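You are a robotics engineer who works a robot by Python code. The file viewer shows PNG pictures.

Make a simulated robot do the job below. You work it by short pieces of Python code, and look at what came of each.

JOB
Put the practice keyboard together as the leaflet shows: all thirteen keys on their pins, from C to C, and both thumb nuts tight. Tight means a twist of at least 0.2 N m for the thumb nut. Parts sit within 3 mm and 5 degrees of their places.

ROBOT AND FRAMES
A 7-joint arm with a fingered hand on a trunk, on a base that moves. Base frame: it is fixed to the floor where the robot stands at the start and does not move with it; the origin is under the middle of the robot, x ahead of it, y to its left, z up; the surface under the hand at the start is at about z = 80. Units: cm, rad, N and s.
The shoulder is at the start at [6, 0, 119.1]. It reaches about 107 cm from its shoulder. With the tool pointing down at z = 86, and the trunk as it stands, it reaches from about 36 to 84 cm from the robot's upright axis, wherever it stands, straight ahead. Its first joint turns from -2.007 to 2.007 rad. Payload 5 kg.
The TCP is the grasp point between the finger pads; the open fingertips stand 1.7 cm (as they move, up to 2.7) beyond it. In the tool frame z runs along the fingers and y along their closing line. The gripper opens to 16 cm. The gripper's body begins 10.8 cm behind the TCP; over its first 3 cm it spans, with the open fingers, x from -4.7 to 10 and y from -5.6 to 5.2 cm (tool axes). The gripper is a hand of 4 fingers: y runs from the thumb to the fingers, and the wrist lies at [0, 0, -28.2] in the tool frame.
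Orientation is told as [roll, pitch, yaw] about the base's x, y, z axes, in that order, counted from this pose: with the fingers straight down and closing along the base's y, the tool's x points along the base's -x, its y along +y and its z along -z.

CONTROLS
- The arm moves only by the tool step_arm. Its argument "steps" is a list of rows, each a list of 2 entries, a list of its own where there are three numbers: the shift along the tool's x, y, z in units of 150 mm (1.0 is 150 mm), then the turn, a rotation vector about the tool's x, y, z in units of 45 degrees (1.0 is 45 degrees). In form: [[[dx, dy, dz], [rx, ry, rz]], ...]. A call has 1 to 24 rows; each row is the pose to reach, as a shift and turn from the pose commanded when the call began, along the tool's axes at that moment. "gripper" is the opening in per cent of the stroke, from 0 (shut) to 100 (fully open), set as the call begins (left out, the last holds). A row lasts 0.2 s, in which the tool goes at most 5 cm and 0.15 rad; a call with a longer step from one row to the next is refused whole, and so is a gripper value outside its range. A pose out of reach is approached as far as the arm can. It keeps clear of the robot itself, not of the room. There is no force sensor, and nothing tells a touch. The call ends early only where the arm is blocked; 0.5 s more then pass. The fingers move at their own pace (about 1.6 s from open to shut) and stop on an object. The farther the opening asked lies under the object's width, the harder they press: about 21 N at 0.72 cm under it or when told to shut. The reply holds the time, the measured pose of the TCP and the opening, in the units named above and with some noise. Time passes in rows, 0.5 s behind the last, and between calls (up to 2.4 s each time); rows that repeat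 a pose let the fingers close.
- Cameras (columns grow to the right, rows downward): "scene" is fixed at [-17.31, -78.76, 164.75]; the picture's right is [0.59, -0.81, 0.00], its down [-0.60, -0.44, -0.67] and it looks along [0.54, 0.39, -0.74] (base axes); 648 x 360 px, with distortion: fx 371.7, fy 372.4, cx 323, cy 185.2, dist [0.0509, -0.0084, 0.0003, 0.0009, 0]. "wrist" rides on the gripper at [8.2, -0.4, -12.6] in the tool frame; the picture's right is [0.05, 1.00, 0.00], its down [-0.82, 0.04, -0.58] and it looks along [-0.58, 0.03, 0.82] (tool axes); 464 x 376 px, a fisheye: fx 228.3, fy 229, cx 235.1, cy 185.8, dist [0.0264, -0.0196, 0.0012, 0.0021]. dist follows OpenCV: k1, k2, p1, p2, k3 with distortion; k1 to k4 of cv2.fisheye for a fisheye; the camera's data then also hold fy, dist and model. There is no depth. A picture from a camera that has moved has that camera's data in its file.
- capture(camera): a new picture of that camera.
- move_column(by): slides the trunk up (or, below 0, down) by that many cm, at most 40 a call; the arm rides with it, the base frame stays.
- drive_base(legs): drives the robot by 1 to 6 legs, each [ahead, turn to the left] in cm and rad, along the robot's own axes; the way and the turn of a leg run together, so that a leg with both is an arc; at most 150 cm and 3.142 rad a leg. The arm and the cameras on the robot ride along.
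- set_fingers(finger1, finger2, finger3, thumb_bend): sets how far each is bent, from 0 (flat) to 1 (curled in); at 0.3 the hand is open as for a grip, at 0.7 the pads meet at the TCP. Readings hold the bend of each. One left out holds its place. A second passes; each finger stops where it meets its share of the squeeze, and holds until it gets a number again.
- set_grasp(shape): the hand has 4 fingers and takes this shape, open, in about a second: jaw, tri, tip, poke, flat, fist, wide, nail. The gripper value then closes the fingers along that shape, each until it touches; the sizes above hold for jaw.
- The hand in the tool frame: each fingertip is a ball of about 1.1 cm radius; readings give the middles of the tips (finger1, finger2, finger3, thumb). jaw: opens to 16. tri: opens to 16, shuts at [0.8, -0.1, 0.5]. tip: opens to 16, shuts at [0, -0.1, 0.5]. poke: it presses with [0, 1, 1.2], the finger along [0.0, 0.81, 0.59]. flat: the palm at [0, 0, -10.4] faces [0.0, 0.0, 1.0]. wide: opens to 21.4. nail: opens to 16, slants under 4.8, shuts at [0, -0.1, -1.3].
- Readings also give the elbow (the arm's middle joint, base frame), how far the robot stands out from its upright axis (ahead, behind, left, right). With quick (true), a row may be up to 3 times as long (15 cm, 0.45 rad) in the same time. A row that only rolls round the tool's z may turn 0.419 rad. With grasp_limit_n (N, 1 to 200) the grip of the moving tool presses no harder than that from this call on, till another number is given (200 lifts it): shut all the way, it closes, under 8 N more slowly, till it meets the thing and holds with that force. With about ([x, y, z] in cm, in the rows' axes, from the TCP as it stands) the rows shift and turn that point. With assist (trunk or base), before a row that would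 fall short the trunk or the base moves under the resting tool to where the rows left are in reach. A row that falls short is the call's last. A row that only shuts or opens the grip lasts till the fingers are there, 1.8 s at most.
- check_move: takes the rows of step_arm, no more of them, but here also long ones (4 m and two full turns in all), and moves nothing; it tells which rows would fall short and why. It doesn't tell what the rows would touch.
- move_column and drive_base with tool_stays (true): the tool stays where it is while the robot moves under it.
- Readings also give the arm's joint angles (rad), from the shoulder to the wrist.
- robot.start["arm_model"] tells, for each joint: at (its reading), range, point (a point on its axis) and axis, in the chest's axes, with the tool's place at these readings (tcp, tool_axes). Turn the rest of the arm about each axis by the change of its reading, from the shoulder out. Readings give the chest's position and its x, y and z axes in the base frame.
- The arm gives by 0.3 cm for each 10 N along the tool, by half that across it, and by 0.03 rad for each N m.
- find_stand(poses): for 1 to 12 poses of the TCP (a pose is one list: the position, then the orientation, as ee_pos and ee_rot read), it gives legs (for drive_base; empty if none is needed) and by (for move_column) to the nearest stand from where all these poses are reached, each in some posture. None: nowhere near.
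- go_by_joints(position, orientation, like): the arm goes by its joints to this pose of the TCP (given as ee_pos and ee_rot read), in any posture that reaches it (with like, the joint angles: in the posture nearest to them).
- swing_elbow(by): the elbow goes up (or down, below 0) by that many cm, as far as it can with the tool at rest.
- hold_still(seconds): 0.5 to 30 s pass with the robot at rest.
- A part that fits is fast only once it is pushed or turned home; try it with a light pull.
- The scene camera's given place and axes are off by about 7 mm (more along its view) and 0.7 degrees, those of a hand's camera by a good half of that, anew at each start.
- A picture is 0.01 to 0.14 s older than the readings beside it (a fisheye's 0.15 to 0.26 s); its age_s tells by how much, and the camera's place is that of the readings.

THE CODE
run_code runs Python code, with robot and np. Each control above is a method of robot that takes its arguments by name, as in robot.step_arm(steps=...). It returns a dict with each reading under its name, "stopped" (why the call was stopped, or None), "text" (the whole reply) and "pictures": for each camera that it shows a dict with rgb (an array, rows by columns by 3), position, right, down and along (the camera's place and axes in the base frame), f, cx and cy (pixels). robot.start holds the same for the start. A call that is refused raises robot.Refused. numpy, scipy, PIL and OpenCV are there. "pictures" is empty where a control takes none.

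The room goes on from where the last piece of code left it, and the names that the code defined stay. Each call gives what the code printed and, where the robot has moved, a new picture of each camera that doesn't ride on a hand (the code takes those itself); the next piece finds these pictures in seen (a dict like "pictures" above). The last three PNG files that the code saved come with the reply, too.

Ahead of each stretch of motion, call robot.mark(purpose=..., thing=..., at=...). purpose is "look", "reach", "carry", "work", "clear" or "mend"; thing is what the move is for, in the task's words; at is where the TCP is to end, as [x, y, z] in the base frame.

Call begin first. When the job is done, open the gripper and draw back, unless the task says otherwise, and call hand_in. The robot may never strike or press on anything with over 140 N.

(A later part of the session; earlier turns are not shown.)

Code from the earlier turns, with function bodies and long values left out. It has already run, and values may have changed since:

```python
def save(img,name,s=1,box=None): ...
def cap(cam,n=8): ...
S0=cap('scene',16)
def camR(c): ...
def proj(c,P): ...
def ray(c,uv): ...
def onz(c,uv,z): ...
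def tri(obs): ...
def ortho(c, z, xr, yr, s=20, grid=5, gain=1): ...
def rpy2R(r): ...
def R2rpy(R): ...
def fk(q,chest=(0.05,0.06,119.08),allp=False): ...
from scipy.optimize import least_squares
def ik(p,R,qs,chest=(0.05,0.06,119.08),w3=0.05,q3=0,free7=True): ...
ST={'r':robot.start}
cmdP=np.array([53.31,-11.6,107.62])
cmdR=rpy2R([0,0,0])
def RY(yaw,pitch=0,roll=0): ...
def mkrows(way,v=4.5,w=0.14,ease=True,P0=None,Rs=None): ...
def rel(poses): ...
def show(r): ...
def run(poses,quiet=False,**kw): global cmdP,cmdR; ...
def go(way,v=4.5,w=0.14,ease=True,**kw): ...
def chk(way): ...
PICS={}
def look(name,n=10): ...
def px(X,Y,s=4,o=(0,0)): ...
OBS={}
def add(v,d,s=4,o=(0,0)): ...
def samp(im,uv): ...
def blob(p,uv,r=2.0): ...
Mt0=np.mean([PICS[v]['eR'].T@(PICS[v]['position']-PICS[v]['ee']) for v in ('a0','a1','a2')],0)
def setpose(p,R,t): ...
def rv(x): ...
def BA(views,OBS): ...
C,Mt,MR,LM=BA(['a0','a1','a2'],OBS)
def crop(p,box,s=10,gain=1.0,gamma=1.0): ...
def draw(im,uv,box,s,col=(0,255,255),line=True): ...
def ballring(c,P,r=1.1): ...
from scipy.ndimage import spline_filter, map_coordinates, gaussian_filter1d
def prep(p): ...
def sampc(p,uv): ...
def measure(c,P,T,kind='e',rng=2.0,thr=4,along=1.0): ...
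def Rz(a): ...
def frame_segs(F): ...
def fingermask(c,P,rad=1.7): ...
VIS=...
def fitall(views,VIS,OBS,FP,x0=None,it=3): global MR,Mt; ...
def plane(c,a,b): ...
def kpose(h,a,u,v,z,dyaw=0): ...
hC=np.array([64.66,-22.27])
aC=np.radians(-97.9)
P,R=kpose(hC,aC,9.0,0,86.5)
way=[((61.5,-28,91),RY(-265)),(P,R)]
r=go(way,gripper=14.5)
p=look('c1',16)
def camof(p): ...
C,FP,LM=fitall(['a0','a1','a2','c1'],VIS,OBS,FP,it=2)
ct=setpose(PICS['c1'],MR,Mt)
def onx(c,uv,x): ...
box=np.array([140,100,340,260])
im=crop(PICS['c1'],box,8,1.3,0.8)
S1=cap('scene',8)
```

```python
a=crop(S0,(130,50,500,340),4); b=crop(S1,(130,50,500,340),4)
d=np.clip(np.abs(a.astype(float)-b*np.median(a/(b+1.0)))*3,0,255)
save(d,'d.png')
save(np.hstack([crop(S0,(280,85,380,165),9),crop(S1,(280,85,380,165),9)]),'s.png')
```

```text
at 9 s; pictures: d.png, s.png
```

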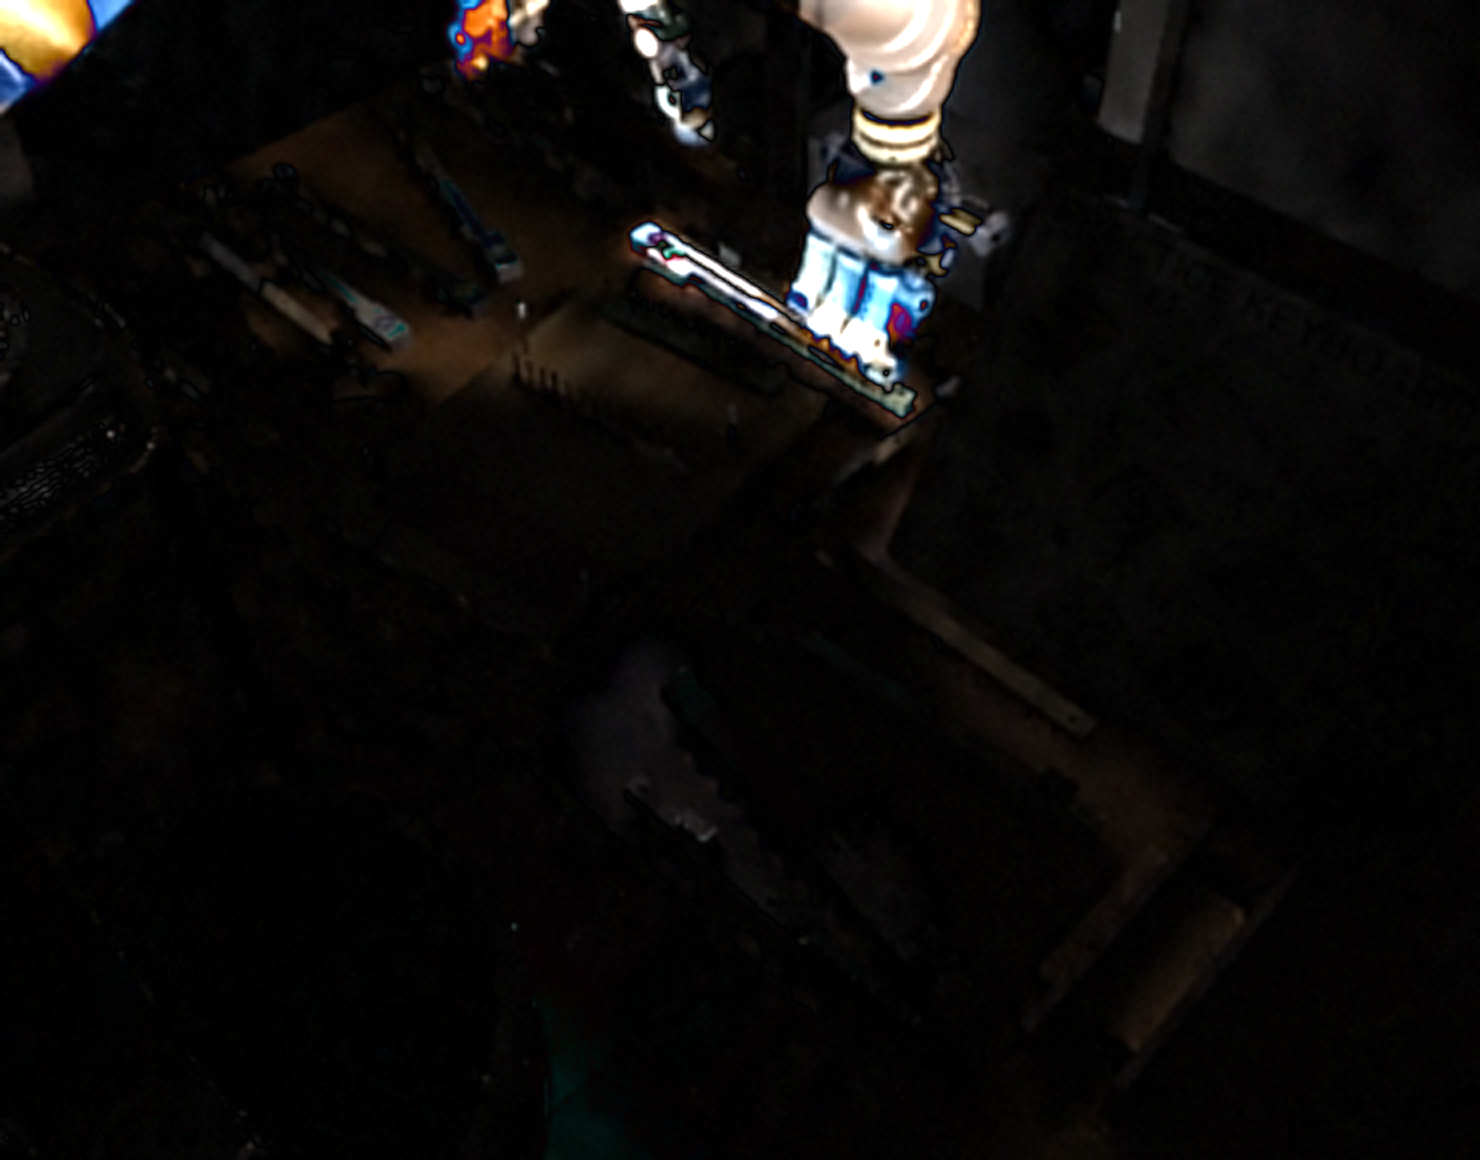

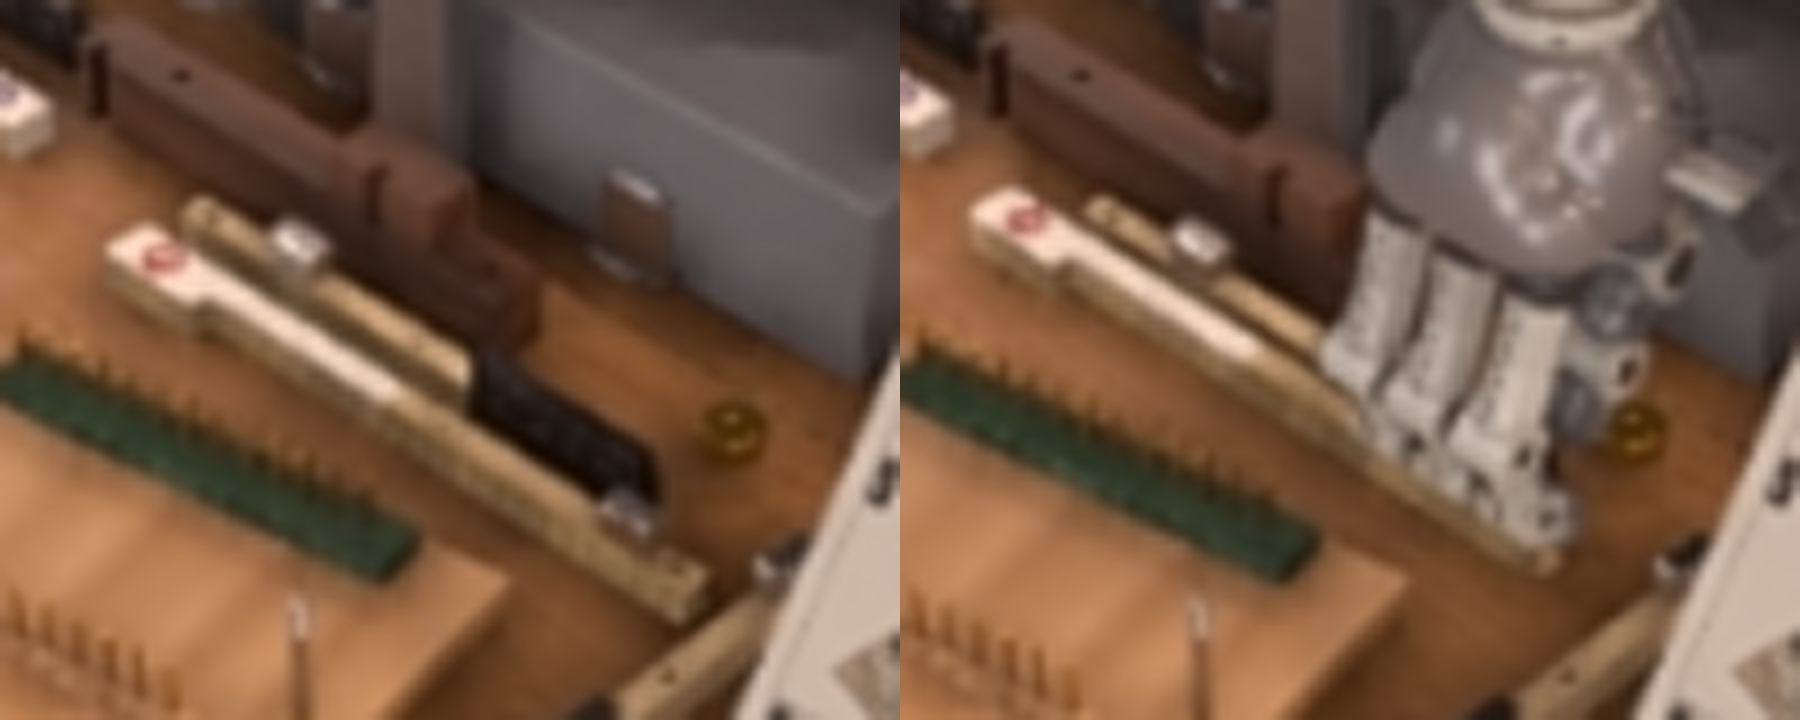

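```python
for k in ('hC','tC'): OBS[k].pop('c1',None)
C,FP,LM=fitall(['a0','a1','a2','c1'],VIS,OBS,FP,it=1)
# finger outlines -> mount
def ballfit(p,spec,Mt_,MR_,verbose=True):
    ct=setpose(p,MR_,Mt_); out=[]
    for i,r_,angs in spec:
        cen=p['tips'][i]; uvc=proj(ct,cen); ring=ballring(ct,cen,r_)
        an=np.degrees(np.arctan2(ring[:,1]-uvc[1],ring[:,0]-uvc[0]))%360; m=(an>=angs[0])&(an<=angs[1]) if angs[0]<angs[1] else (an>=angs[0])|(an<=angs[1])
        for q in ring[m]:
            n=(q-uvc)/np.linalg.norm(q-uvc); s=np.arange(-6,6,0.125); I=sampc(p,q+s[:,None]*n); g=np.linalg.norm(gaussian_filter1d(I,4,axis=0,order=1),axis=1); g[np.abs(s)>4.5]=0
            out.append((i,q+s[g.argmax()]*n))
    return out
for v,spec in (('c1',[(0,1.05,(110,290)),(1,1.05,(120,280)),(2,1.05,(120,270)),(3,1.35,(275,340))]),('a2',[(0,1.05,(150,280)),(1,1.05,(150,270)),(2,1.05,(150,270)),(3,1.35,(260,350))])):
    o=ballfit(PICS[v],spec,Mt+np.array([0,0,-0.2]),MR); ct=setpose(PICS[v],MR,Mt)
    for i in range(4):
        d=ray(ct,np.array([q for j,q in o if j==i])); 
        def f(x):
            cen=np.array([[3,0,-3,0][i],x[0],x[1]])-Mt; return np.linalg.norm(cen-(d@cen)[:,None]*d,axis=1)-x[2]
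        s=least_squares(f,[PICS[v]['tips'][i][1],0.6,1.1],loss='soft_l1',f_scale=0.02); print(v,i,np.round(s.x,2),'read',PICS[v]['tips'][i],np.round(np.abs(s.fun).mean(),3))
save(crop(PICS['c1'],(120,50,430,125),6,1.3,0.8),'k.png')
```

```text
a0  bL 0.08/0.05(16) bR -0.04/0.12(16) gF0 -0.04/0.20(16) gR -0.01/0.07(4) gL -0.07/0.13(2)
a1  bL 0.00/0.08(24) bR -0.02/0.16(17) bF 0.00/0.09(13) rF -0.06/0.06(13) rB 0.06/0.11(13) rL -0.11/0.07(6) gF0 -0.01/0.36(16) gR 0.15/0.14(4) sR 0.25/0.26(5) dL -0.07/0.11(4) bB 0.06/0.20(14)
a2  bL -0.02/0.13(18) bR 0.04/0.25(24) rF 0.09/0.12(16) rB -0.11/0.22(16) rL 0.08/0.07(6) rR 0.05/0.06(6) gF 0.01/0.10(16) gB0 -0.01/0.16(16) gL 0.29/0.32(2) gR -0.05/0.20(4) aB 0.00/0.19(16) aB0 0.01/0.14(16) sL 0.31/0.35(6) sR 0.21/0.53(6) dL -0.17/0.08(4) dR 0.03/0.05(4) p0 0.01/0.14(3) p1 0.03/0.10(3) p2 -0.18/0.02(3) p3 0.08/0.02(3) p4 0.03/0.05(3) p5 0.01/0.06(3) p6 -0.13/0.10(3) p7 0.04/0.02(3) p8 -0.06/0.11(3) p9 -0.04/0.04(3) p10 -0.02/0.05(3) p11 0.02/0.04(3) p12 0.03/0.05(3) q0 0.42/0.13(2) q1 0.24/0.03(2) q2 0.02/0.10(2) q3 -0.22/0.00(2) q4 -0.19/0.03(2) q5 -0.06/0.07(2) q6 -0.00/0.01(2) q7 0.16/0.02(2) q8 0.09/0.03(2) q9 -0.05/0.05(2) q10 -0.03/0.03(2) q11 0.24/0.01(2) q12 -0.02/0.07(2)
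S  bL -0.13/0.09(23) bB -0.37/0.52(16) rF -0.01/0.07(16) rB 0.03/0.07(16) rL 0.21/0.06(6) rR -0.00/0.18(6) sL -0.42/0.77(6) sR 0.05/0.03(6) dL 0.16/0.17(4) dR -0.00/0.14(4) gF0 0.01/0.09(16) p0 -0.02/0.09(3) p1 0.05/0.13(3) p2 -0.02/0.12(3) p3 0.01/0.06(3) p4 0.09/0.07(3) p5 -0.07/0.06(3) p6 -0.06/0.06(3) p7 -0.07/0.02(3) p8 -0.01/0.05(3) p9 0.01/0.09(3) p10 -0.02/0.04(3) p11 0.18/0.02(3) p12 0.02/0.03(3)
mount [  8.337  -0.347 -12.437] [-0.08  0.18 -0.09] sd [0.058 0.068 0.216] [0.1  0.17 0.22]
scene [ 0.51 -0.13  0.06] [-0.08  0.03  0.37]
a0 [-0.014 -0.011 -0.034] [-0.17 -0.02 -0.19]
a1 [ 0.056 -0.014  0.042] [-0.01 -0.07  0.53]
a2 [-0.011  0.061  0.073] [-0.04 -0.01  1.06]
c1 [-0.015 -0.014 -0.114] [ 0.03  0.03 -0.15]
{'x': (45.316, 0.06), 'y': (-16.348, 0.058), 'a': (0.011, 0.004), 'z': (81.263, 0.24), 'uF': (-19.62, 0.078), 'uB': (13.683, 0.062), 'hw': (12.769, 0.043), 'r0': (-16.659, 0.064), 'r1': (-10.935, 0.048), 'rw': (9.366, 0.034), 'rh': (0.118, 0.019), 'g0': (10.343, 0.052), 'g1': (12.897, 0.059), 'gw': (9.393, 0.045), 'gh': (1.116, 0.079), 'bu': (0.361, 0.039), 'bh': (1.074, 0.027), 'v0': (8.745, 0.037), 'pitch': (1.374, 0.006), 'ub': (11.715, 0.05), 'us': (3.284, 0.04), 'vs': (10.861, 0.04), 'ud': (-14.361, 0.068)}
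c1 0 [2.14 1.06 1.05] read [3.05 2.07 0.6 ] 0.013
c1 1 [2.09 0.92 1.02] read [0.02 2.11 0.63] 0.008
c1 2 [2.15 0.91 1.08] read [-2.97  2.11  0.65] 0.022
c1 3 [-2.64 -2.26  2.84] read [-0.01 -2.37  0.4 ] 0.014
a2 0 [9.1  0.7  1.07] read [3.06 8.96 0.68] 0.023
a2 1 [9.18 1.   0.97] read [-0.04  8.94  0.59] 0.008
a2 2 [9.17 0.89 1.04] read [-3.02  9.11  0.53] 0.009
a2 3 [-9.22  1.24  1.05] read [-0.02 -9.19  0.45] 0.005
at 9 s; pictures: k.png
```

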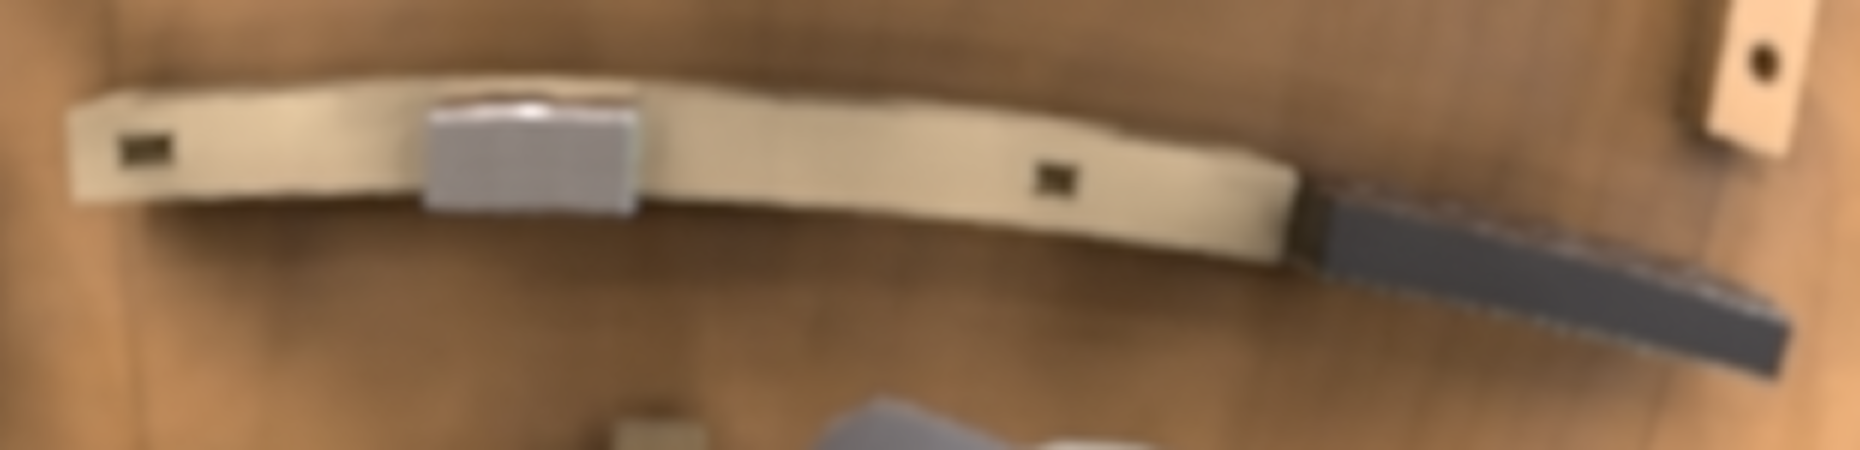

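```python
dz=-12.70-Mt[2]; Mt=Mt+np.array([0,0,dz])
for v in C: C[v]['position']=C[v]['position']+np.array([0,0,-dz])
FP['z']-=dz
for k in LM: LM[k]=LM[k]+np.array([0,0,-dz])
print(Mt,FP['z'])
for v in C: prep(PICS[v]); C[v]['_sf']=PICS[v]['_sf']
def efit(par,free,segfun,vis,it=3,rng0=2.5,prior=None,pts=None,verbose=True,thr=4):
    """par dict; segfun(par,view)->{name:(P,T,kind)}; vis {view:[names]}"""
    par=dict(par); x0=np.array([par[k] for k in free]); x=x0.copy()
    sg=np.array([(prior or {}).get(k,1.0) for k in free])
    def P_(x): d=dict(par); d.update(zip(free,x)); return d
    for k in range(it):
        Ms={}
        for v in vis:
            G=segfun(P_(x),v); L=[]
            for n in vis[v]:
                uv,nr,ok,off,st=measure(C[v],G[n][0],G[n][1],G[n][2],rng=rng0 if k==0 else (1.5 if k<it-1 else 1.1),thr=thr if G[n][2] in 'e+-' else 2,along=0.7)
                ok&=fingermask(C[v],G[n][0]); L.append((uv,nr,ok))
            Ms[v]=[np.concatenate(a) for a in zip(*L)]
        def f(x,det=False):
            res=[]
            for v in vis:
                G=segfun(P_(x),v); P=np.concatenate([G[n][0] for n in vis[v]]); uv,nr,ok=Ms[v]; e=((proj(C[v],P)-uv)*nr).sum(1); res.append(e[ok]/0.3)
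                if det:
                    j=0; s=''
                    for n in vis[v]:
                        N=len(G[n][0]); ee=e[j:j+N][ok[j:j+N]]; j+=N
                        s+=' %s %.2f/%.2f(%d)'%(n,ee.mean(),ee.std(),len(ee)) if len(ee) else ' %s -'%n
                    print(v,s)
            if pts: res.append(pts(P_(x)))
            return np.concatenate(res+[(x-x0)/sg])
        s=least_squares(f,x,loss='soft_l1',x_scale='jac'); x=s.x
    sd=np.sqrt(np.diag(np.linalg.inv(s.jac.T@s.jac)))
    if verbose: f(x,True); print({k:(round(float(a),3),round(float(b),3)) for k,a,b in zip(free,x,sd)})
    return P_(x)
def mkseg(S,R,o):
    out={}
    for n,a,b,k,N in S:
        a=np.array(a,float); b=np.array(b,float)
        out[n]=((a+np.linspace(0,1,N)[:,None]*(b-a))@R.T+o,np.tile(R@(b-a)/np.linalg.norm(b-a),(N,1)),k)
    return out
def bk_segs(f):
    w=f['w']/2; b=f['bw']/2; H=f['H']; T=f['T']
    return [('tL',(-2.5,w,0),(12.3,w,0),'e',16),('tR',(-2.5,-w,0),(12.3,-w,0),'e',16),('bL',(-2.5,w,-H),(12.3,w,-H),'e',16),('bR',(-2.5,-w,-H),(12.3,-w,-H),'e',16),
     ('end',(f['ue'],-.3,0),(f['ue'],.3,0),'e',3),('kL',(-11,b,T),(-4,b,T),'e',8),('kR',(-11,-b,T),(-4,-b,T),'e',8),('kL0',(-11,b,-H),(-4,b,-H),'e',8),('kR0',(-11,-b,-H),(-4,-b,-H),'e',8),
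     ('kF',(f['uf'],-.3,T),(f['uf'],.3,T),'e',3),('kF0',(f['uf0'],-.3,-H),(f['uf0'],.3,-H),'e',3),('kB',(f['uk'],-.3,T),(f['uk'],.3,T),'e',3),('kB0',(f['uk'],-.3,0),(f['uk'],.3,0),'e',3),
     ('lL',(f['l0']+.4,f['lw']/2,f['lh']),(f['l1']-.4,f['lw']/2,f['lh']),'e',4),('lR',(f['l0']+.4,-f['lw']/2,f['lh']),(f['l1']-.4,-f['lw']/2,f['lh']),'e',4),('l0',(f['l0'],-.3,f['lh']),(f['l0'],.3,f['lh']),'e',3),('l1',(f['l1'],-.3,f['lh']),(f['l1'],.3,f['lh']),'e',3)]
d=LM['oK2']-LM['hK2']; print(d,np.linalg.norm(d),LM['oK1']-LM['hK1'],np.linalg.norm(LM['oK1']-LM['hK1']))
BK=dict(x=LM['hK2'][0],y=LM['hK2'][1],z=LM['hK2'][2],a=np.arctan2(d[1],d[0]),w=1.2,bw=1.1,H=1.8,T=1.2,ue=12.75,uf=-11.7,uf0=-11.8,uk=-3.2,l0=5.3,l1=7.7,lw=1.1,lh=1.2)
sf=lambda f,v: mkseg(bk_segs(f),Rz(f['a']),np.array([f['x'],f['y'],f['z']]))
def overlay(v,G,names,box,s,gain=1.3,gamma=0.8,im=None):
    box=np.array(box)
    if im is None: im=crop(C[v],box,s,gain,gamma)
    for n in names: draw(im,proj(C[v],G[n][0]),box,s,line=False)
    return im
visK={'c1':['tL','end','kL','kF','kB','kB0','lL','l0','l1'],'a1':['tL','tR','end','kR','kL0','kF','lR','lL','l0','l1'],'a2':['tL','tR','end','lL','lR','l0','l1'],'a0':['tL','tR','kR','kL0']}
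ims=[overlay('c1',sf(BK,0),visK['c1'],(120,50,430,125),6),overlay('a1',sf(BK,0),visK['a1']+['bL'],(180,195,335,240),12)]
save(np.vstack(ims),'k.png')
```

```text
[  8.33688702  -0.34678912 -12.7       ] 81.52614969281115
[11.58760765 -1.69171547 -0.03996192] 11.7105144683547 [ 1.65964704e+00  1.15709298e+01 -7.25818709e-03] 11.689349730436264
at 9 s; pictures: k.png
```

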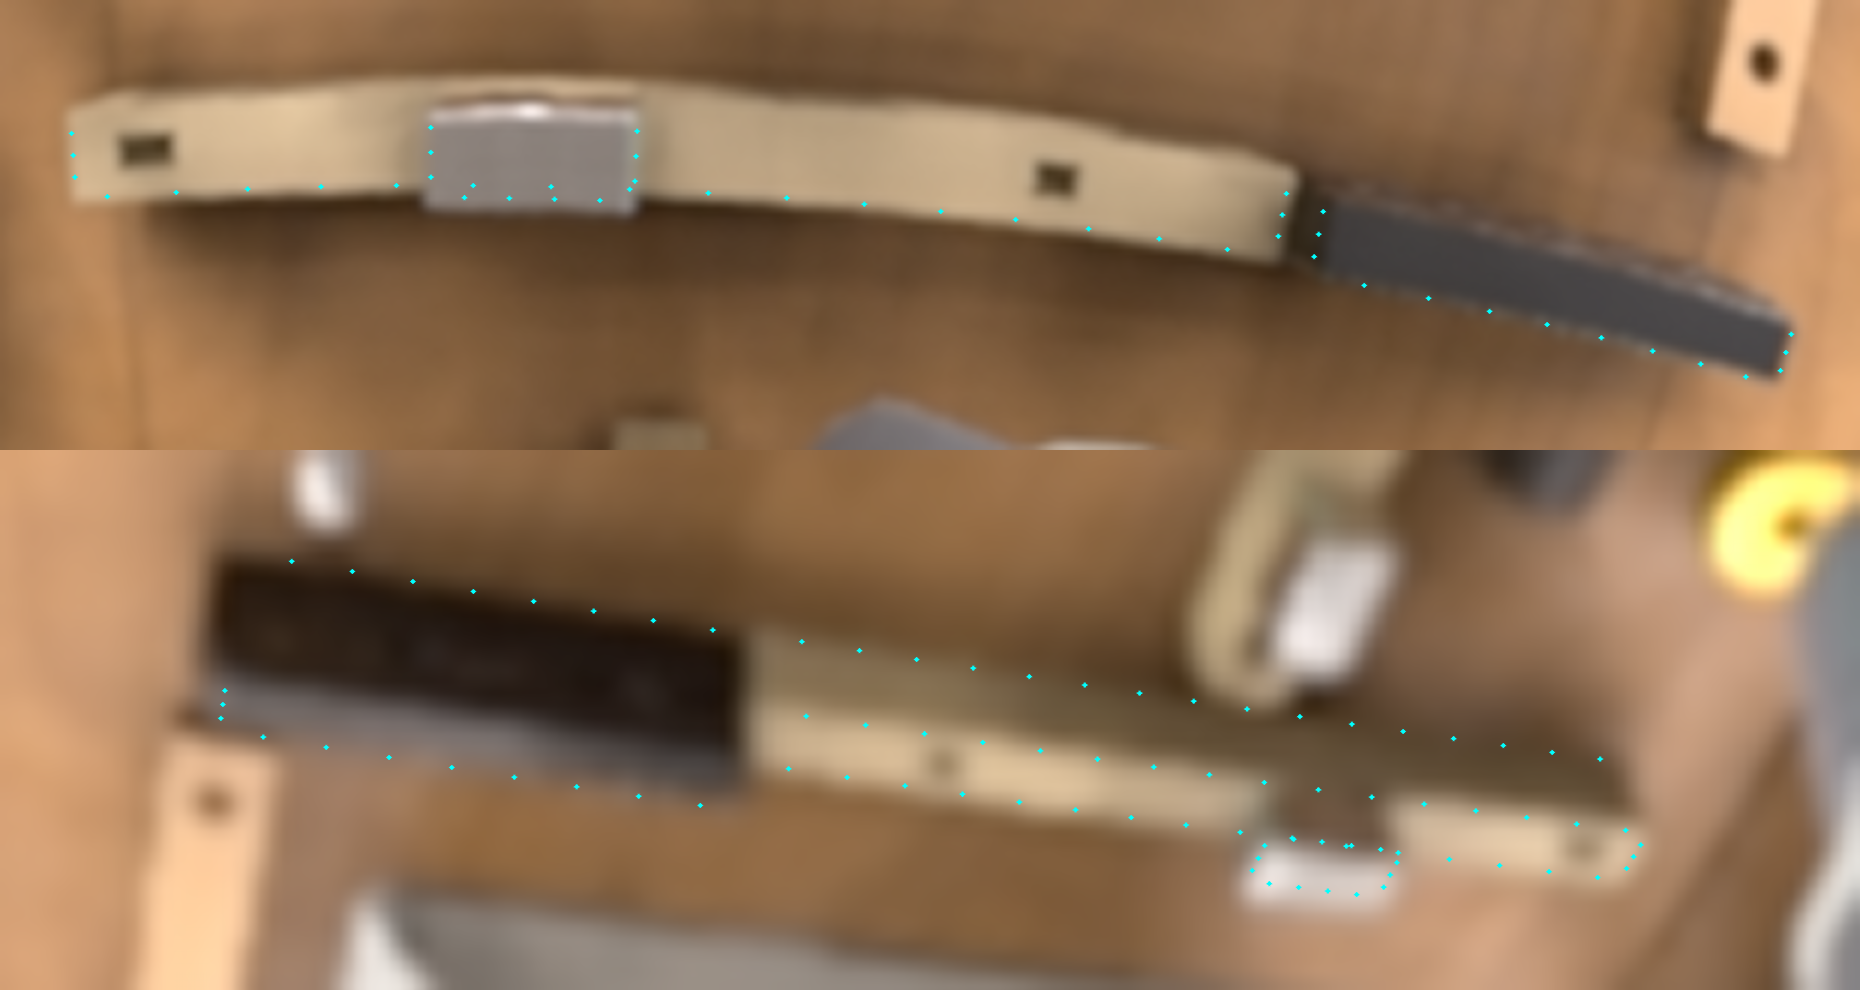

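```python
def holepts(hn,on,views):
    def g(f):
        R=Rz(f['a']); o=np.array([f['x'],f['y'],f['z']]); res=[]
        for n,u in ((hn,0),(on,11.71)):
            for v in views:
                if n in OBS and v in OBS[n]: res.append((proj(C[v],R@np.array([u,0,0])+o)-OBS[n][v])/0.15)
        return np.concatenate(res)
    return g
visK['a1']+=['bL']; 
BK=efit(BK,list(BK),sf,visK,pts=holepts('hK2','oK2',['a0','a1','a2','c1','S']))
d=LM['oK1']-LM['hK1']; K1=dict(BK); K1.update(x=LM['hK1'][0],y=LM['hK1'][1],a=np.arctan2(d[1],d[0]))
K1=efit(K1,['x','y','z','a','w','H','T','bw','uf0'],sf,{'a1':['tL','tR','bR','kR0','kL','end'],'a0':['tL','tR','kL'],'c1':['kF0','kB'],'a2':['kR0','kR','kF']},pts=holepts('hK1','oK1',['a0','a1','c1']))
def wk_segs(f):
    wl=f['wl']; wr=f['wr']; H=f['H']; t=f['t']; hl=f['hl']; hr=f['hr']; hm=(hl+hr)/2
    return [('tL',(-2,wl,0),(7.5,wl,0),'e',12),('tR',(-2,wr,0),(7.5,wr,0),'e',12),('eL',(11.2,wl,0),(12.4,wl,0),'e',3),('eR',(11.2,wr,0),(12.4,wr,0),'e',3),('bL',(-10,wl,-H),(12,wl,-H),'e',16),('bR',(-10,wr,-H),(12,wr,-H),'e',16),
     ('wL',(-12,wl,t),(-3.5,wl,t),'e',10),('wR',(-12,wr,t),(-3.5,wr,t),'e',10),('hL',(-17,hl,t),(-13.2,hl,t),'e',5),('hR',(-17,hr,t),(-13.2,hr,t),'e',5),('hR0',(-17,hr,-H),(-13.2,hr,-H),'e',5),
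     ('end',(f['ue'],-.3,0),(f['ue'],.3,0),'e',3),('end0',(f['ue'],-.3,-H),(f['ue'],.3,-H),'e',3),('F',(f['uf'],hm-.7,t),(f['uf'],hm+.7,t),'e',4),('wB',(f['uw'],-.3,t),(f['uw'],.3,t),'e',3),
     ('lL',(f['l0']+.4,f['lw']/2,f['lh']),(f['l1']-.4,f['lw']/2,f['lh']),'e',4),('lR',(f['l0']+.4,-f['lw']/2,f['lh']),(f['l1']-.4,-f['lw']/2,f['lh']),'e',4),('l0',(f['l0'],-.3,f['lh']),(f['l0'],.3,f['lh']),'e',3),('l1',(f['l1'],-.3,f['lh']),(f['l1'],.3,f['lh']),'e',3)]
wf=lambda f,v: mkseg(wk_segs(f),Rz(f['a']),np.array([f['x'],f['y'],f['z']]))
WK=dict(x=LM['hC'][0],y=LM['hC'][1],z=BK['z'],a=np.radians(-97.9),wl=.68,wr=-.68,H=1.8,t=0.15,hl=.68,hr=-1.65,ue=12.8,uf=-17.5,uw=-2.6,l0=8.2,l1=10.6,lw=1.1,lh=1.3)
visC={'a2':['tL','tR','wR','hR','end','F','wB','lL','lR','l0','l1'],'a1':['tL','tR','wL','wR','hL','hR','hR0','bR','F','wB','lL','lR','l0','l1'],'a0':['tL','tR','wL','wR','hL','hR','hR0','F','wB','lL','lR','l0','l1'],'S':['wL','wR','hR','hL','bR']}
WK=efit(WK,list(WK),wf,visC,pts=holepts('hC','xx',['a0','a1','a2']))
save(overlay('a1',wf(WK,0),visC['a1'],(270,40,380,225),8),'k.png')
```

```text
c1  tL -0.02/0.21(14) end 0.07/0.02(3) kL -0.15/0.20(7) kF -0.07/0.02(3) kB 0.34/0.14(3) kB0 -0.37/0.12(3) lL 0.05/0.13(4) l0 -0.25/0.03(2) l1 -
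a1  tL 0.08/0.26(15) tR -0.28/0.23(15) end -0.25/0.03(3) kR -0.04/0.51(8) kL0 0.01/0.13(8) kF 0.93/0.00(1) lR 0.13/0.11(4) lL 0.00/0.08(4) l0 - l1 0.17/0.12(3) bL -0.34/0.28(9)
a2  tL -0.07/0.10(15) tR 0.04/0.37(16) end - lL -0.08/0.07(4) lR -0.04/0.09(4) l0 0.47/0.00(3) l1 -0.08/0.03(3)
a0  tL 0.12/0.08(9) tR 0.11/0.30(10) kR 0.01/0.50(8) kL0 0.39/0.06(8)
{'x': (58.093, 0.008), 'y': (-36.524, 0.007), 'z': (81.54, 0.01), 'a': (-0.145, 0.001), 'w': (1.373, 0.013), 'bw': (0.988, 0.041), 'H': (1.837, 0.033), 'T': (1.186, 0.046), 'ue': (12.828, 0.018), 'uf': (-11.72, 0.054), 'uf0': (-11.8, 1.0), 'uk': (-3.331, 0.025), 'l0': (5.404, 0.022), 'l1': (7.758, 0.025), 'lw': (1.248, 0.022), 'lh': (1.572, 0.019)}
a1  tL -0.12/0.29(15) tR -0.09/0.16(14) bR 0.02/0.40(15) kR0 -0.05/0.05(3) kL -0.09/0.29(8) end -0.18/0.08(3)
a0  tL 0.09/0.15(14) tR 0.06/0.32(16) kL 0.58/0.18(5)
c1  kF0 -0.05/0.31(3) kB -0.22/0.04(3)
a2  kR0 -0.51/0.52(3) kR 0.27/0.11(5) kF 0.24/0.21(2)
{'x': (68.202, 0.012), 'y': (-18.26, 0.015), 'z': (81.565, 0.019), 'a': (1.426, 0.001), 'w': (1.429, 0.019), 'H': (2.547, 0.036), 'T': (1.104, 0.03), 'bw': (1.182, 0.035), 'uf0': (-11.361, 0.036)}
a2  tL -0.14/0.09(12) tR -0.27/0.37(12) wR -0.03/0.19(10) hR -0.02/0.14(5) end -0.00/0.03(3) F -0.10/0.04(3) wB 0.09/0.06(3) lL 0.24/0.13(4) lR 0.82/0.03(4) l0 -0.11/0.01(3) l1 0.22/0.07(3)
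a1  tL 0.00/0.11(12) tR 0.12/0.37(11) wL 0.21/0.10(10) wR 0.15/0.14(10) hL 0.07/0.16(5) hR 0.23/0.12(5) hR0 0.20/0.09(5) bR 0.09/0.17(16) F 0.03/0.07(4) wB -0.24/0.08(3) lL -0.05/0.04(4) lR -0.20/0.23(4) l0 0.01/0.15(3) l1 -0.31/0.27(3)
a0  tL 0.05/0.13(12) tR 0.15/0.17(11) wL 0.11/0.09(10) wR -0.10/0.10(10) hL 0.00/0.14(5) hR -0.25/0.06(5) hR0 -0.19/0.11(4) F 0.08/0.06(4) wB 0.04/0.15(3) lL 0.05/0.11(4) lR -0.18/0.20(4) l0 0.22/0.08(3) l1 -0.15/0.03(3)
S  wL -0.22/0.05(10) wR -0.16/0.09(10) hR -0.31/0.13(5) hL -0.19/0.08(5) bR -0.13/0.10(16)
{'x': (64.661, 0.022), 'y': (-22.102, 0.019), 'z': (81.633, 0.031), 'a': (-1.717, 0.001), 'wl': (0.705, 0.024), 'wr': (-0.742, 0.024), 'H': (1.713, 0.037), 't': (-0.108, 0.034), 'hl': (0.714, 0.034), 'hr': (-1.732, 0.031), 'ue': (12.837, 0.035), 'uf': (-17.482, 0.026), 'uw': (-2.686, 0.024), 'l0': (8.363, 0.043), 'l1': (10.792, 0.048), 'lw': (1.317, 0.032), 'lh': (1.434, 0.058)}
at 9 s; pictures: k.png
```

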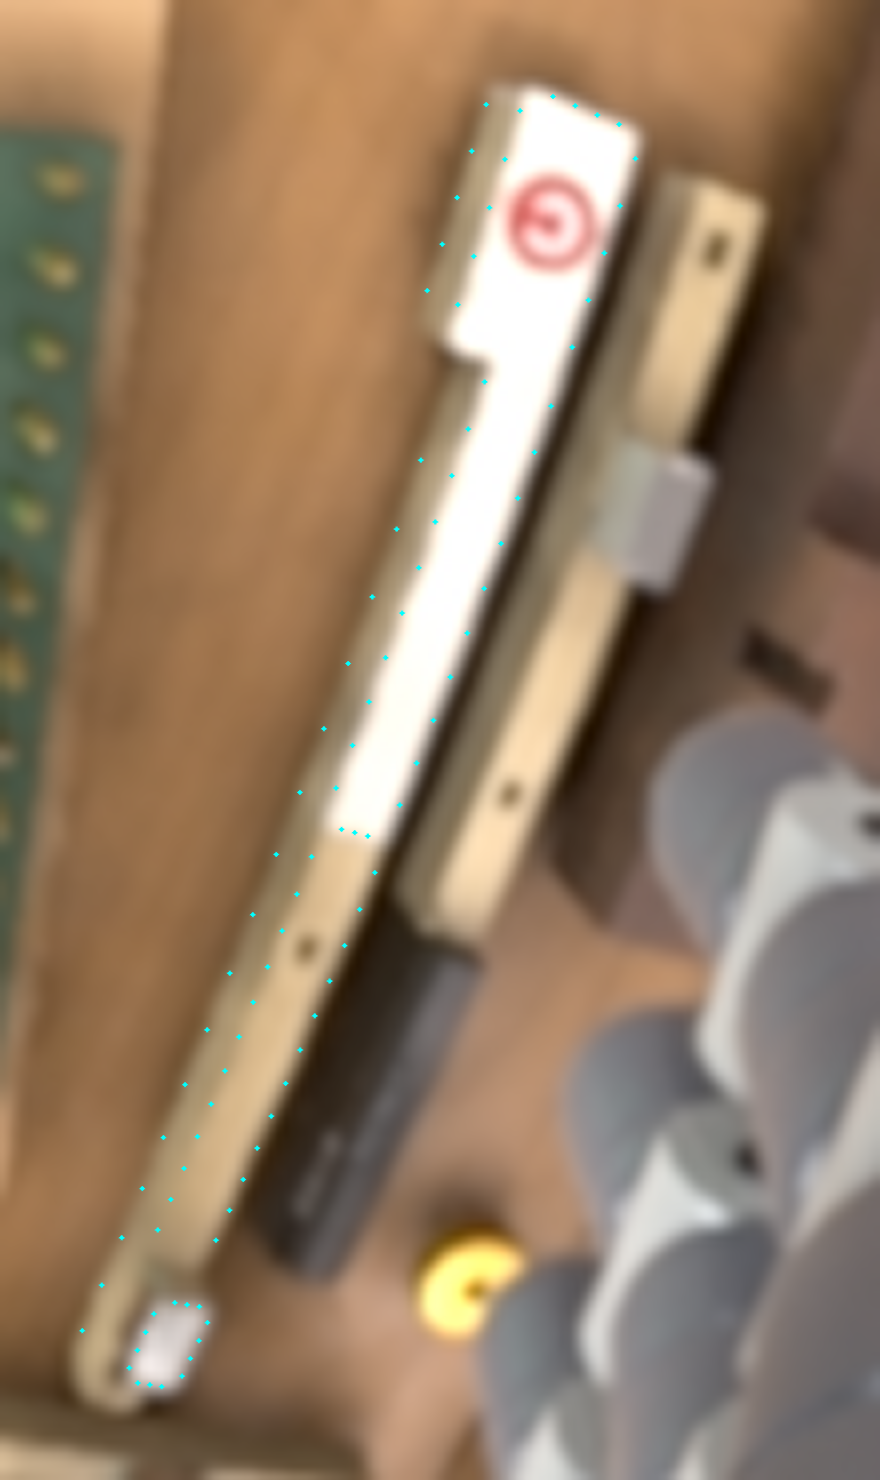

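```python
ZT=81.54
WK.update(z=ZT,t=0.0,H=1.8,lh=1.5,wl=.69,wr=-.69,hl=.69,hr=-1.69,lw=1.22,l0=8.4,l1=10.75,ue=12.82,uf=-17.47)
OBS['hC2']={'c1':blob(PICS['c1'],px(900,943),2.2)}; OBS['oC2']={'c1':px(917,557)}
h=onz(C['c1'],OBS['hC2']['c1'],ZT); o=onz(C['c1'],OBS['oC2']['c1'],ZT); print(h,o,np.linalg.norm(o-h))
KC=dict(WK); KC.update(x=h[0],y=h[1],a=np.arctan2(*(o-h)[1::-1]))
KC=efit(KC,['x','y','a','wl','wr','lh'],wf,{'c1':['tL','tR','eL','eR','wL','wR','hL','hR','F','wB','end','l0','l1']},pts=holepts('hC2','oC2',['c1']))
def tokey(K,P): return (np.asarray(P)[...,:2]-[K['x'],K['y']])@Rz(K['a'])[:2,:2]
def fromkey(K,u,v): return np.array([K['x'],K['y']])+Rz(K['a'])[:2,:2]@np.array([u,v])
print('K1 front corners in C frame',tokey(KC,fromkey(K1,-11.75,-.58)),tokey(KC,fromkey(K1,-11.75,.58)),'K1 back',tokey(KC,fromkey(K1,12.8,-.64)),'lead',tokey(KC,fromkey(K1,5.4,-.6)),tokey(KC,fromkey(K1,7.8,-.6)))
print('board corners',tokey(KC,fromkey(FP,FP['uB'],-FP['hw'])),tokey(KC,fromkey(FP,FP['uB'],FP['hw'])))
print('TCP',tokey(KC,C['c1']['tP']),C['c1']['tP'],'tool yaw true',np.degrees(R2rpy(C['c1']['tR'])),'key',np.degrees(KC['a'])+180,'cmd',cmdP,np.degrees(R2rpy(cmdR)))
save(ortho(C['a0'],ZT,(25,82),(-10,40),26,grid=2,gain=1.2),'o2.png')
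save(ortho(C['S'],ZT,(25,82),(-10,40),26,grid=2,gain=1.1),'o1.png')
```

```text
[ 65.39203801 -20.26273261  81.54      ] [ 63.67640781 -31.85983984  81.54      ] 11.723322179982071
c1  tL -0.08/0.21(12) tR 0.01/0.32(12) eL -0.16/0.11(3) eR 0.21/0.24(3) wL 0.17/0.12(10) wR -0.17/0.15(10) hL -0.00/0.19(5) hR -0.01/0.07(5) F 0.22/0.08(4) wB 0.27/0.31(3) end 0.14/0.11(3) l0 0.50/0.14(3) l1 -0.79/0.19(3)
{'x': (65.395, 0.009), 'y': (-20.26, 0.013), 'a': (-1.718, 0.001), 'wl': (0.694, 0.012), 'wr': (-0.671, 0.012), 'lh': (1.647, 0.058)}
K1 front corners in C frame [9.3582002  3.09642938] [9.36152131 1.93643414] K1 back [-15.19187097   3.08614184] lead [-7.79178678  3.0673284 ] [-10.19177694   3.06045714]
board corners [ 9.53480776 -4.91406671] [-15.68533766  -8.93133675]
TCP [11.1226235  -0.38214568] [ 63.38480001 -31.20603237  86.45473482] tool yaw true [ 2.08713875e-01 -2.54005703e-02  8.17781494e+01] key 81.56226591288014 cmd [ 63.42299909 -31.18458517  86.5       ] [ 0.   0.  82.1]
at 9 s; pictures: o2.png, o1.png
```

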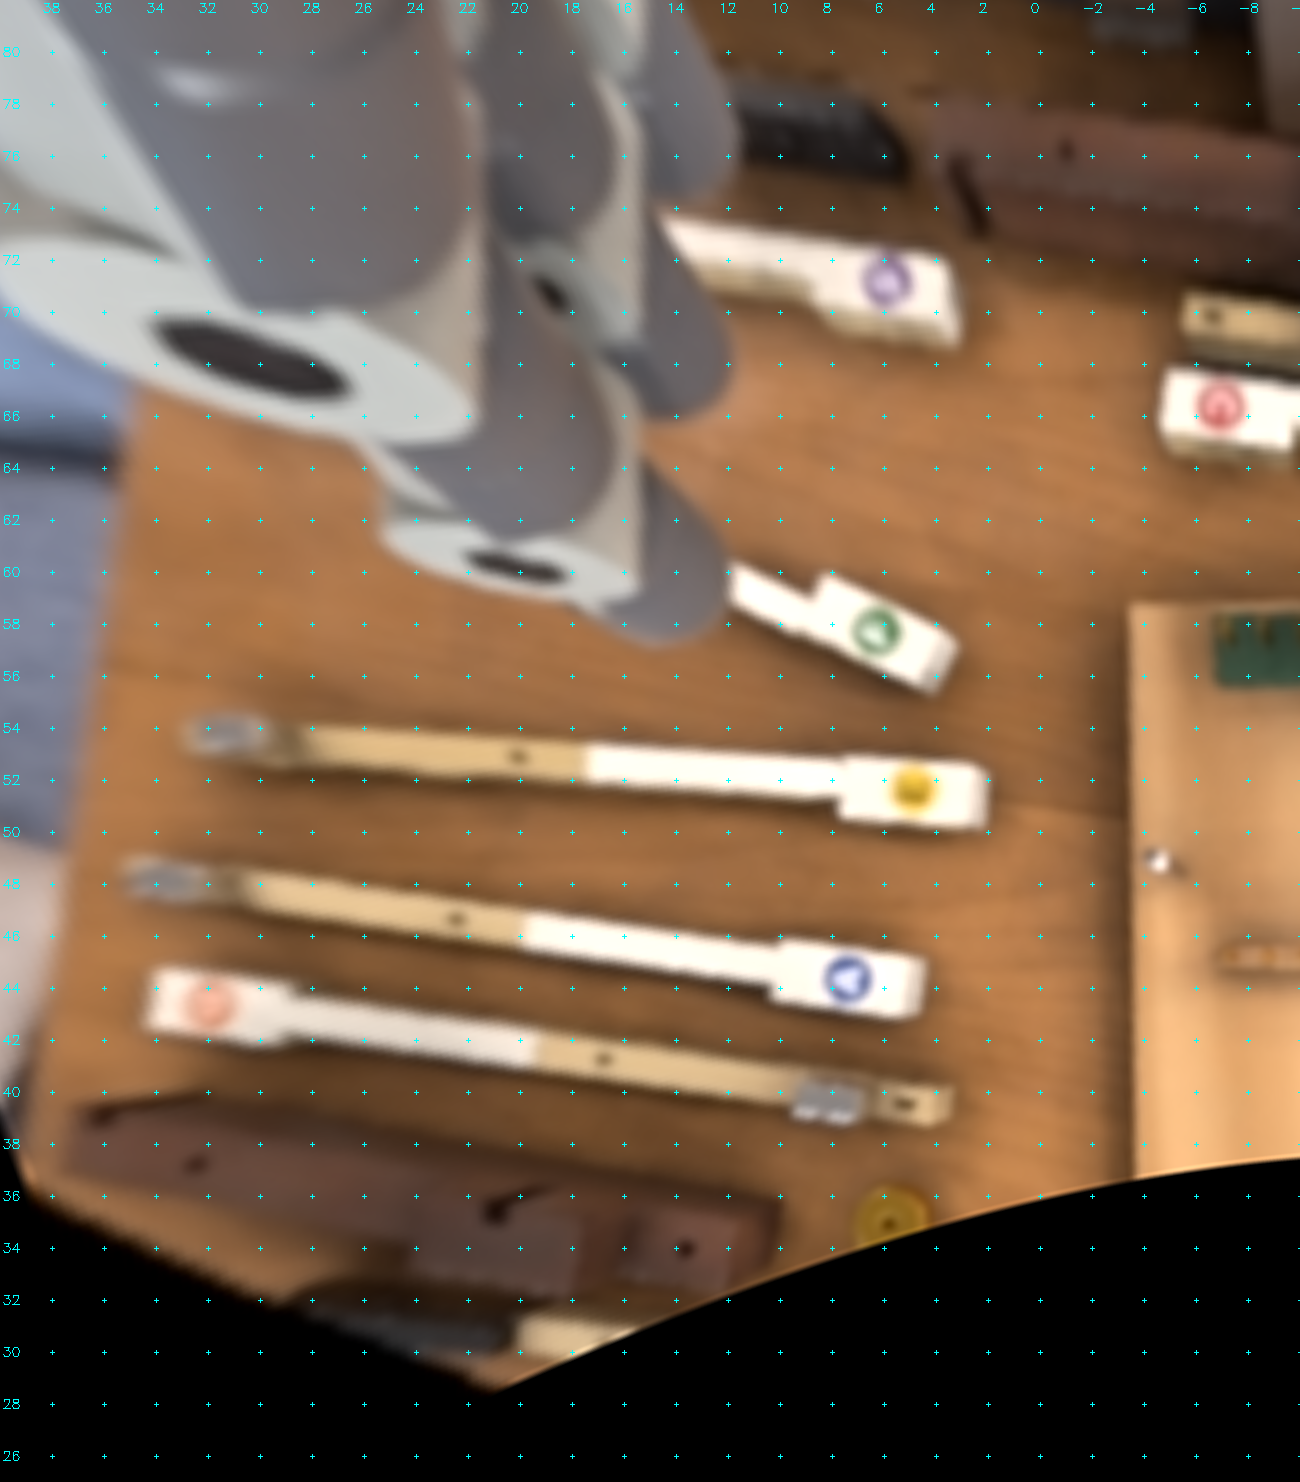

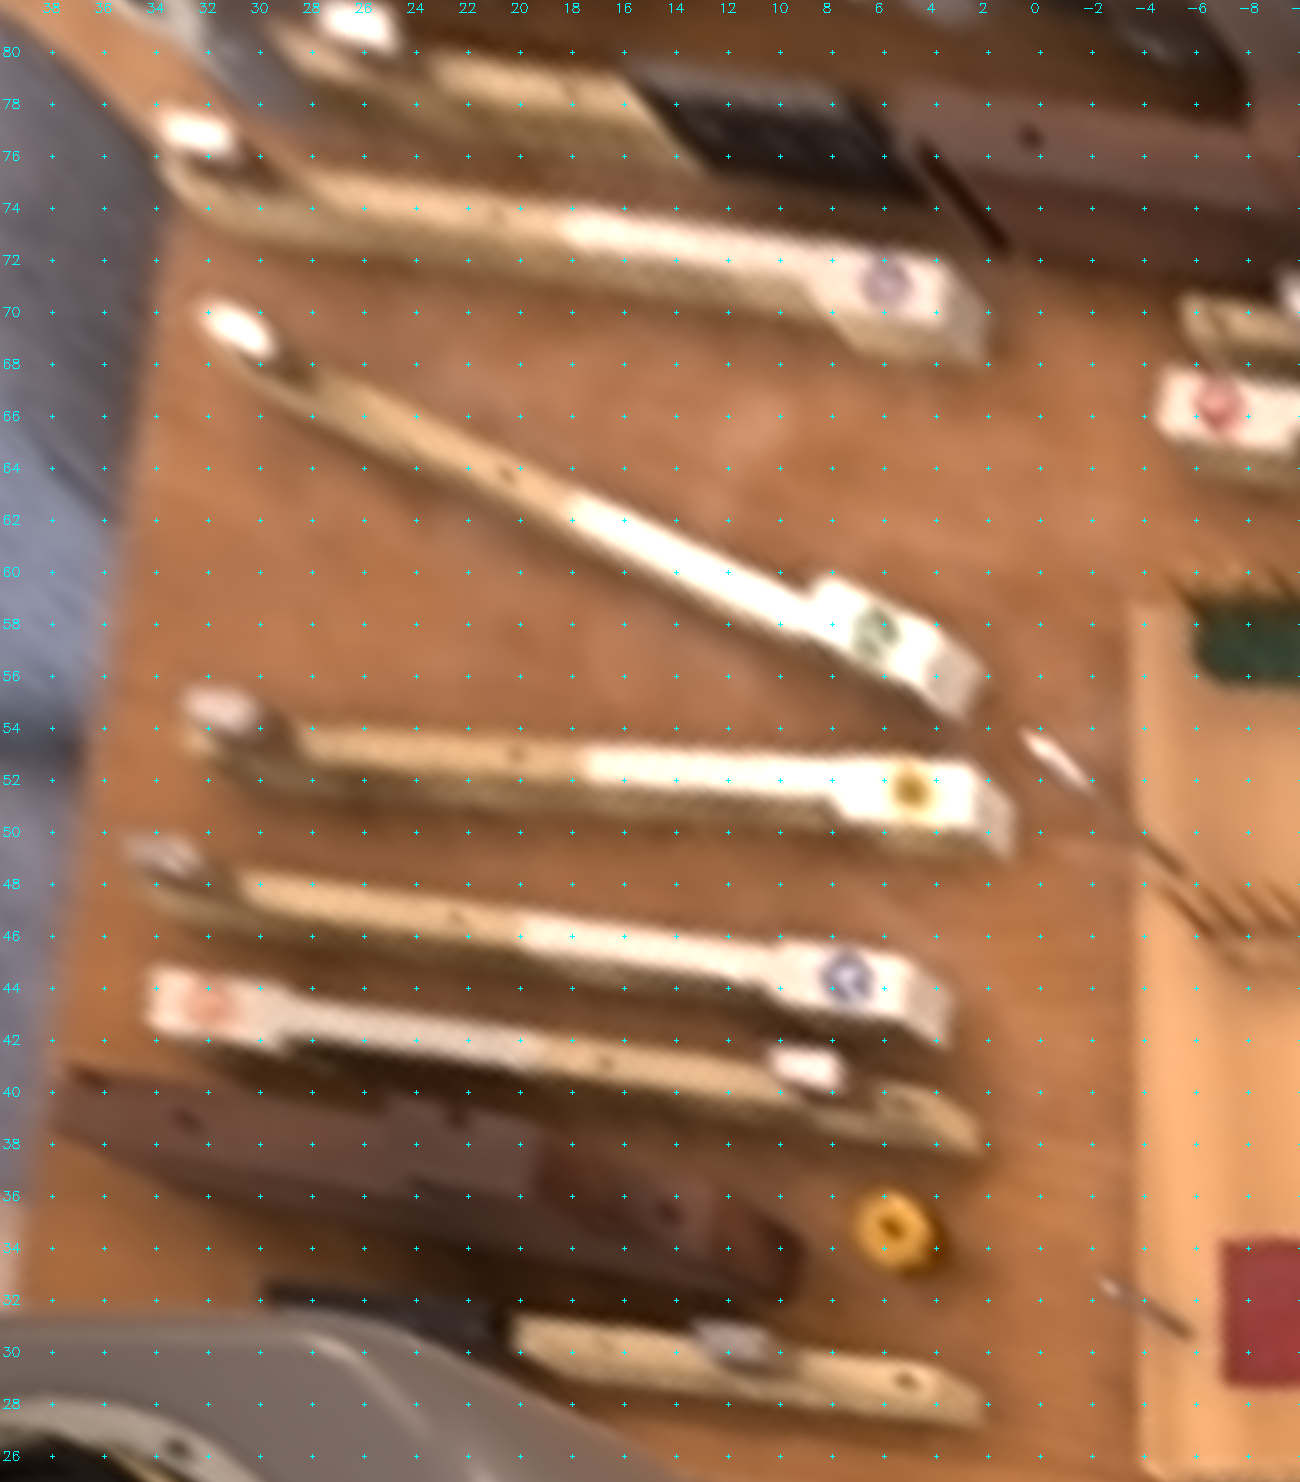

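```python
def gpose(K,u,v,z,roll=-3.1,pitch=0,flip=False,dyaw=0):
    xy=fromkey(K,u,v); R=RY(np.degrees(K['a'])+(0 if flip else 180)+dyaw)@rv([0,np.radians(pitch),0])@rv([np.radians(roll),0,0])
    return np.array([xy[0],xy[1],z]),R
P,R=gpose(KC,11.25,0.03,ZT+0.2,dyaw=0.2)
r=go([(P+[0,0,2.6],R),(P,R)],v=[2,1.2])
r=robot.set_fingers(finger2=0.72,thumb_bend=0.72); ST['r']=r; show(r); print(r['bend'],r['fingertips'],r['text'][:200])
p=look('c2',10); save(p['rgb'],'w.png',3)
```

```text
t 10.5 pos [63.76, -31.37, 81.97] rot [ 2.86 -0.17 82.05] open 2.31 stop None | err [-0.01  0.02  0.23] [ 0.14 -0.26  0.28] q [0.017, 1.276, -0.866, 1.257, 0.6, 1.276, 1.939]
t 11.3 pos [63.79, -31.35, 82.02] rot [ 2.75 -0.17 81.93] open 3.46 stop None | err [0.02 0.04 0.28] [ 0.12 -0.37  0.17] q [0.017, 1.272, -0.866, 1.264, 0.606, 1.269, 1.937]
[0.64, 0.68, 0.64, 0.69] [[3.11, 2.16, 0.59], [0.05, 1.52, 0.61], [-3.01, 2.27, 0.66], [-0.05, -1.63, 0.57]] time: 11.3
ee_pos: [63.79, -31.35, 82.02]
ee_rot: [0.048, -0.003, 1.43]
opening: 3.46
shape: fingers
bend: [0.64, 0.68, 0.64, 0.69]
fingertips: [[3.11, 2.16, 0.59], [0.05, 1.52, 0.61], [-3.01, 2.27, 0
at 11 s; pictures: scene, w.png
```

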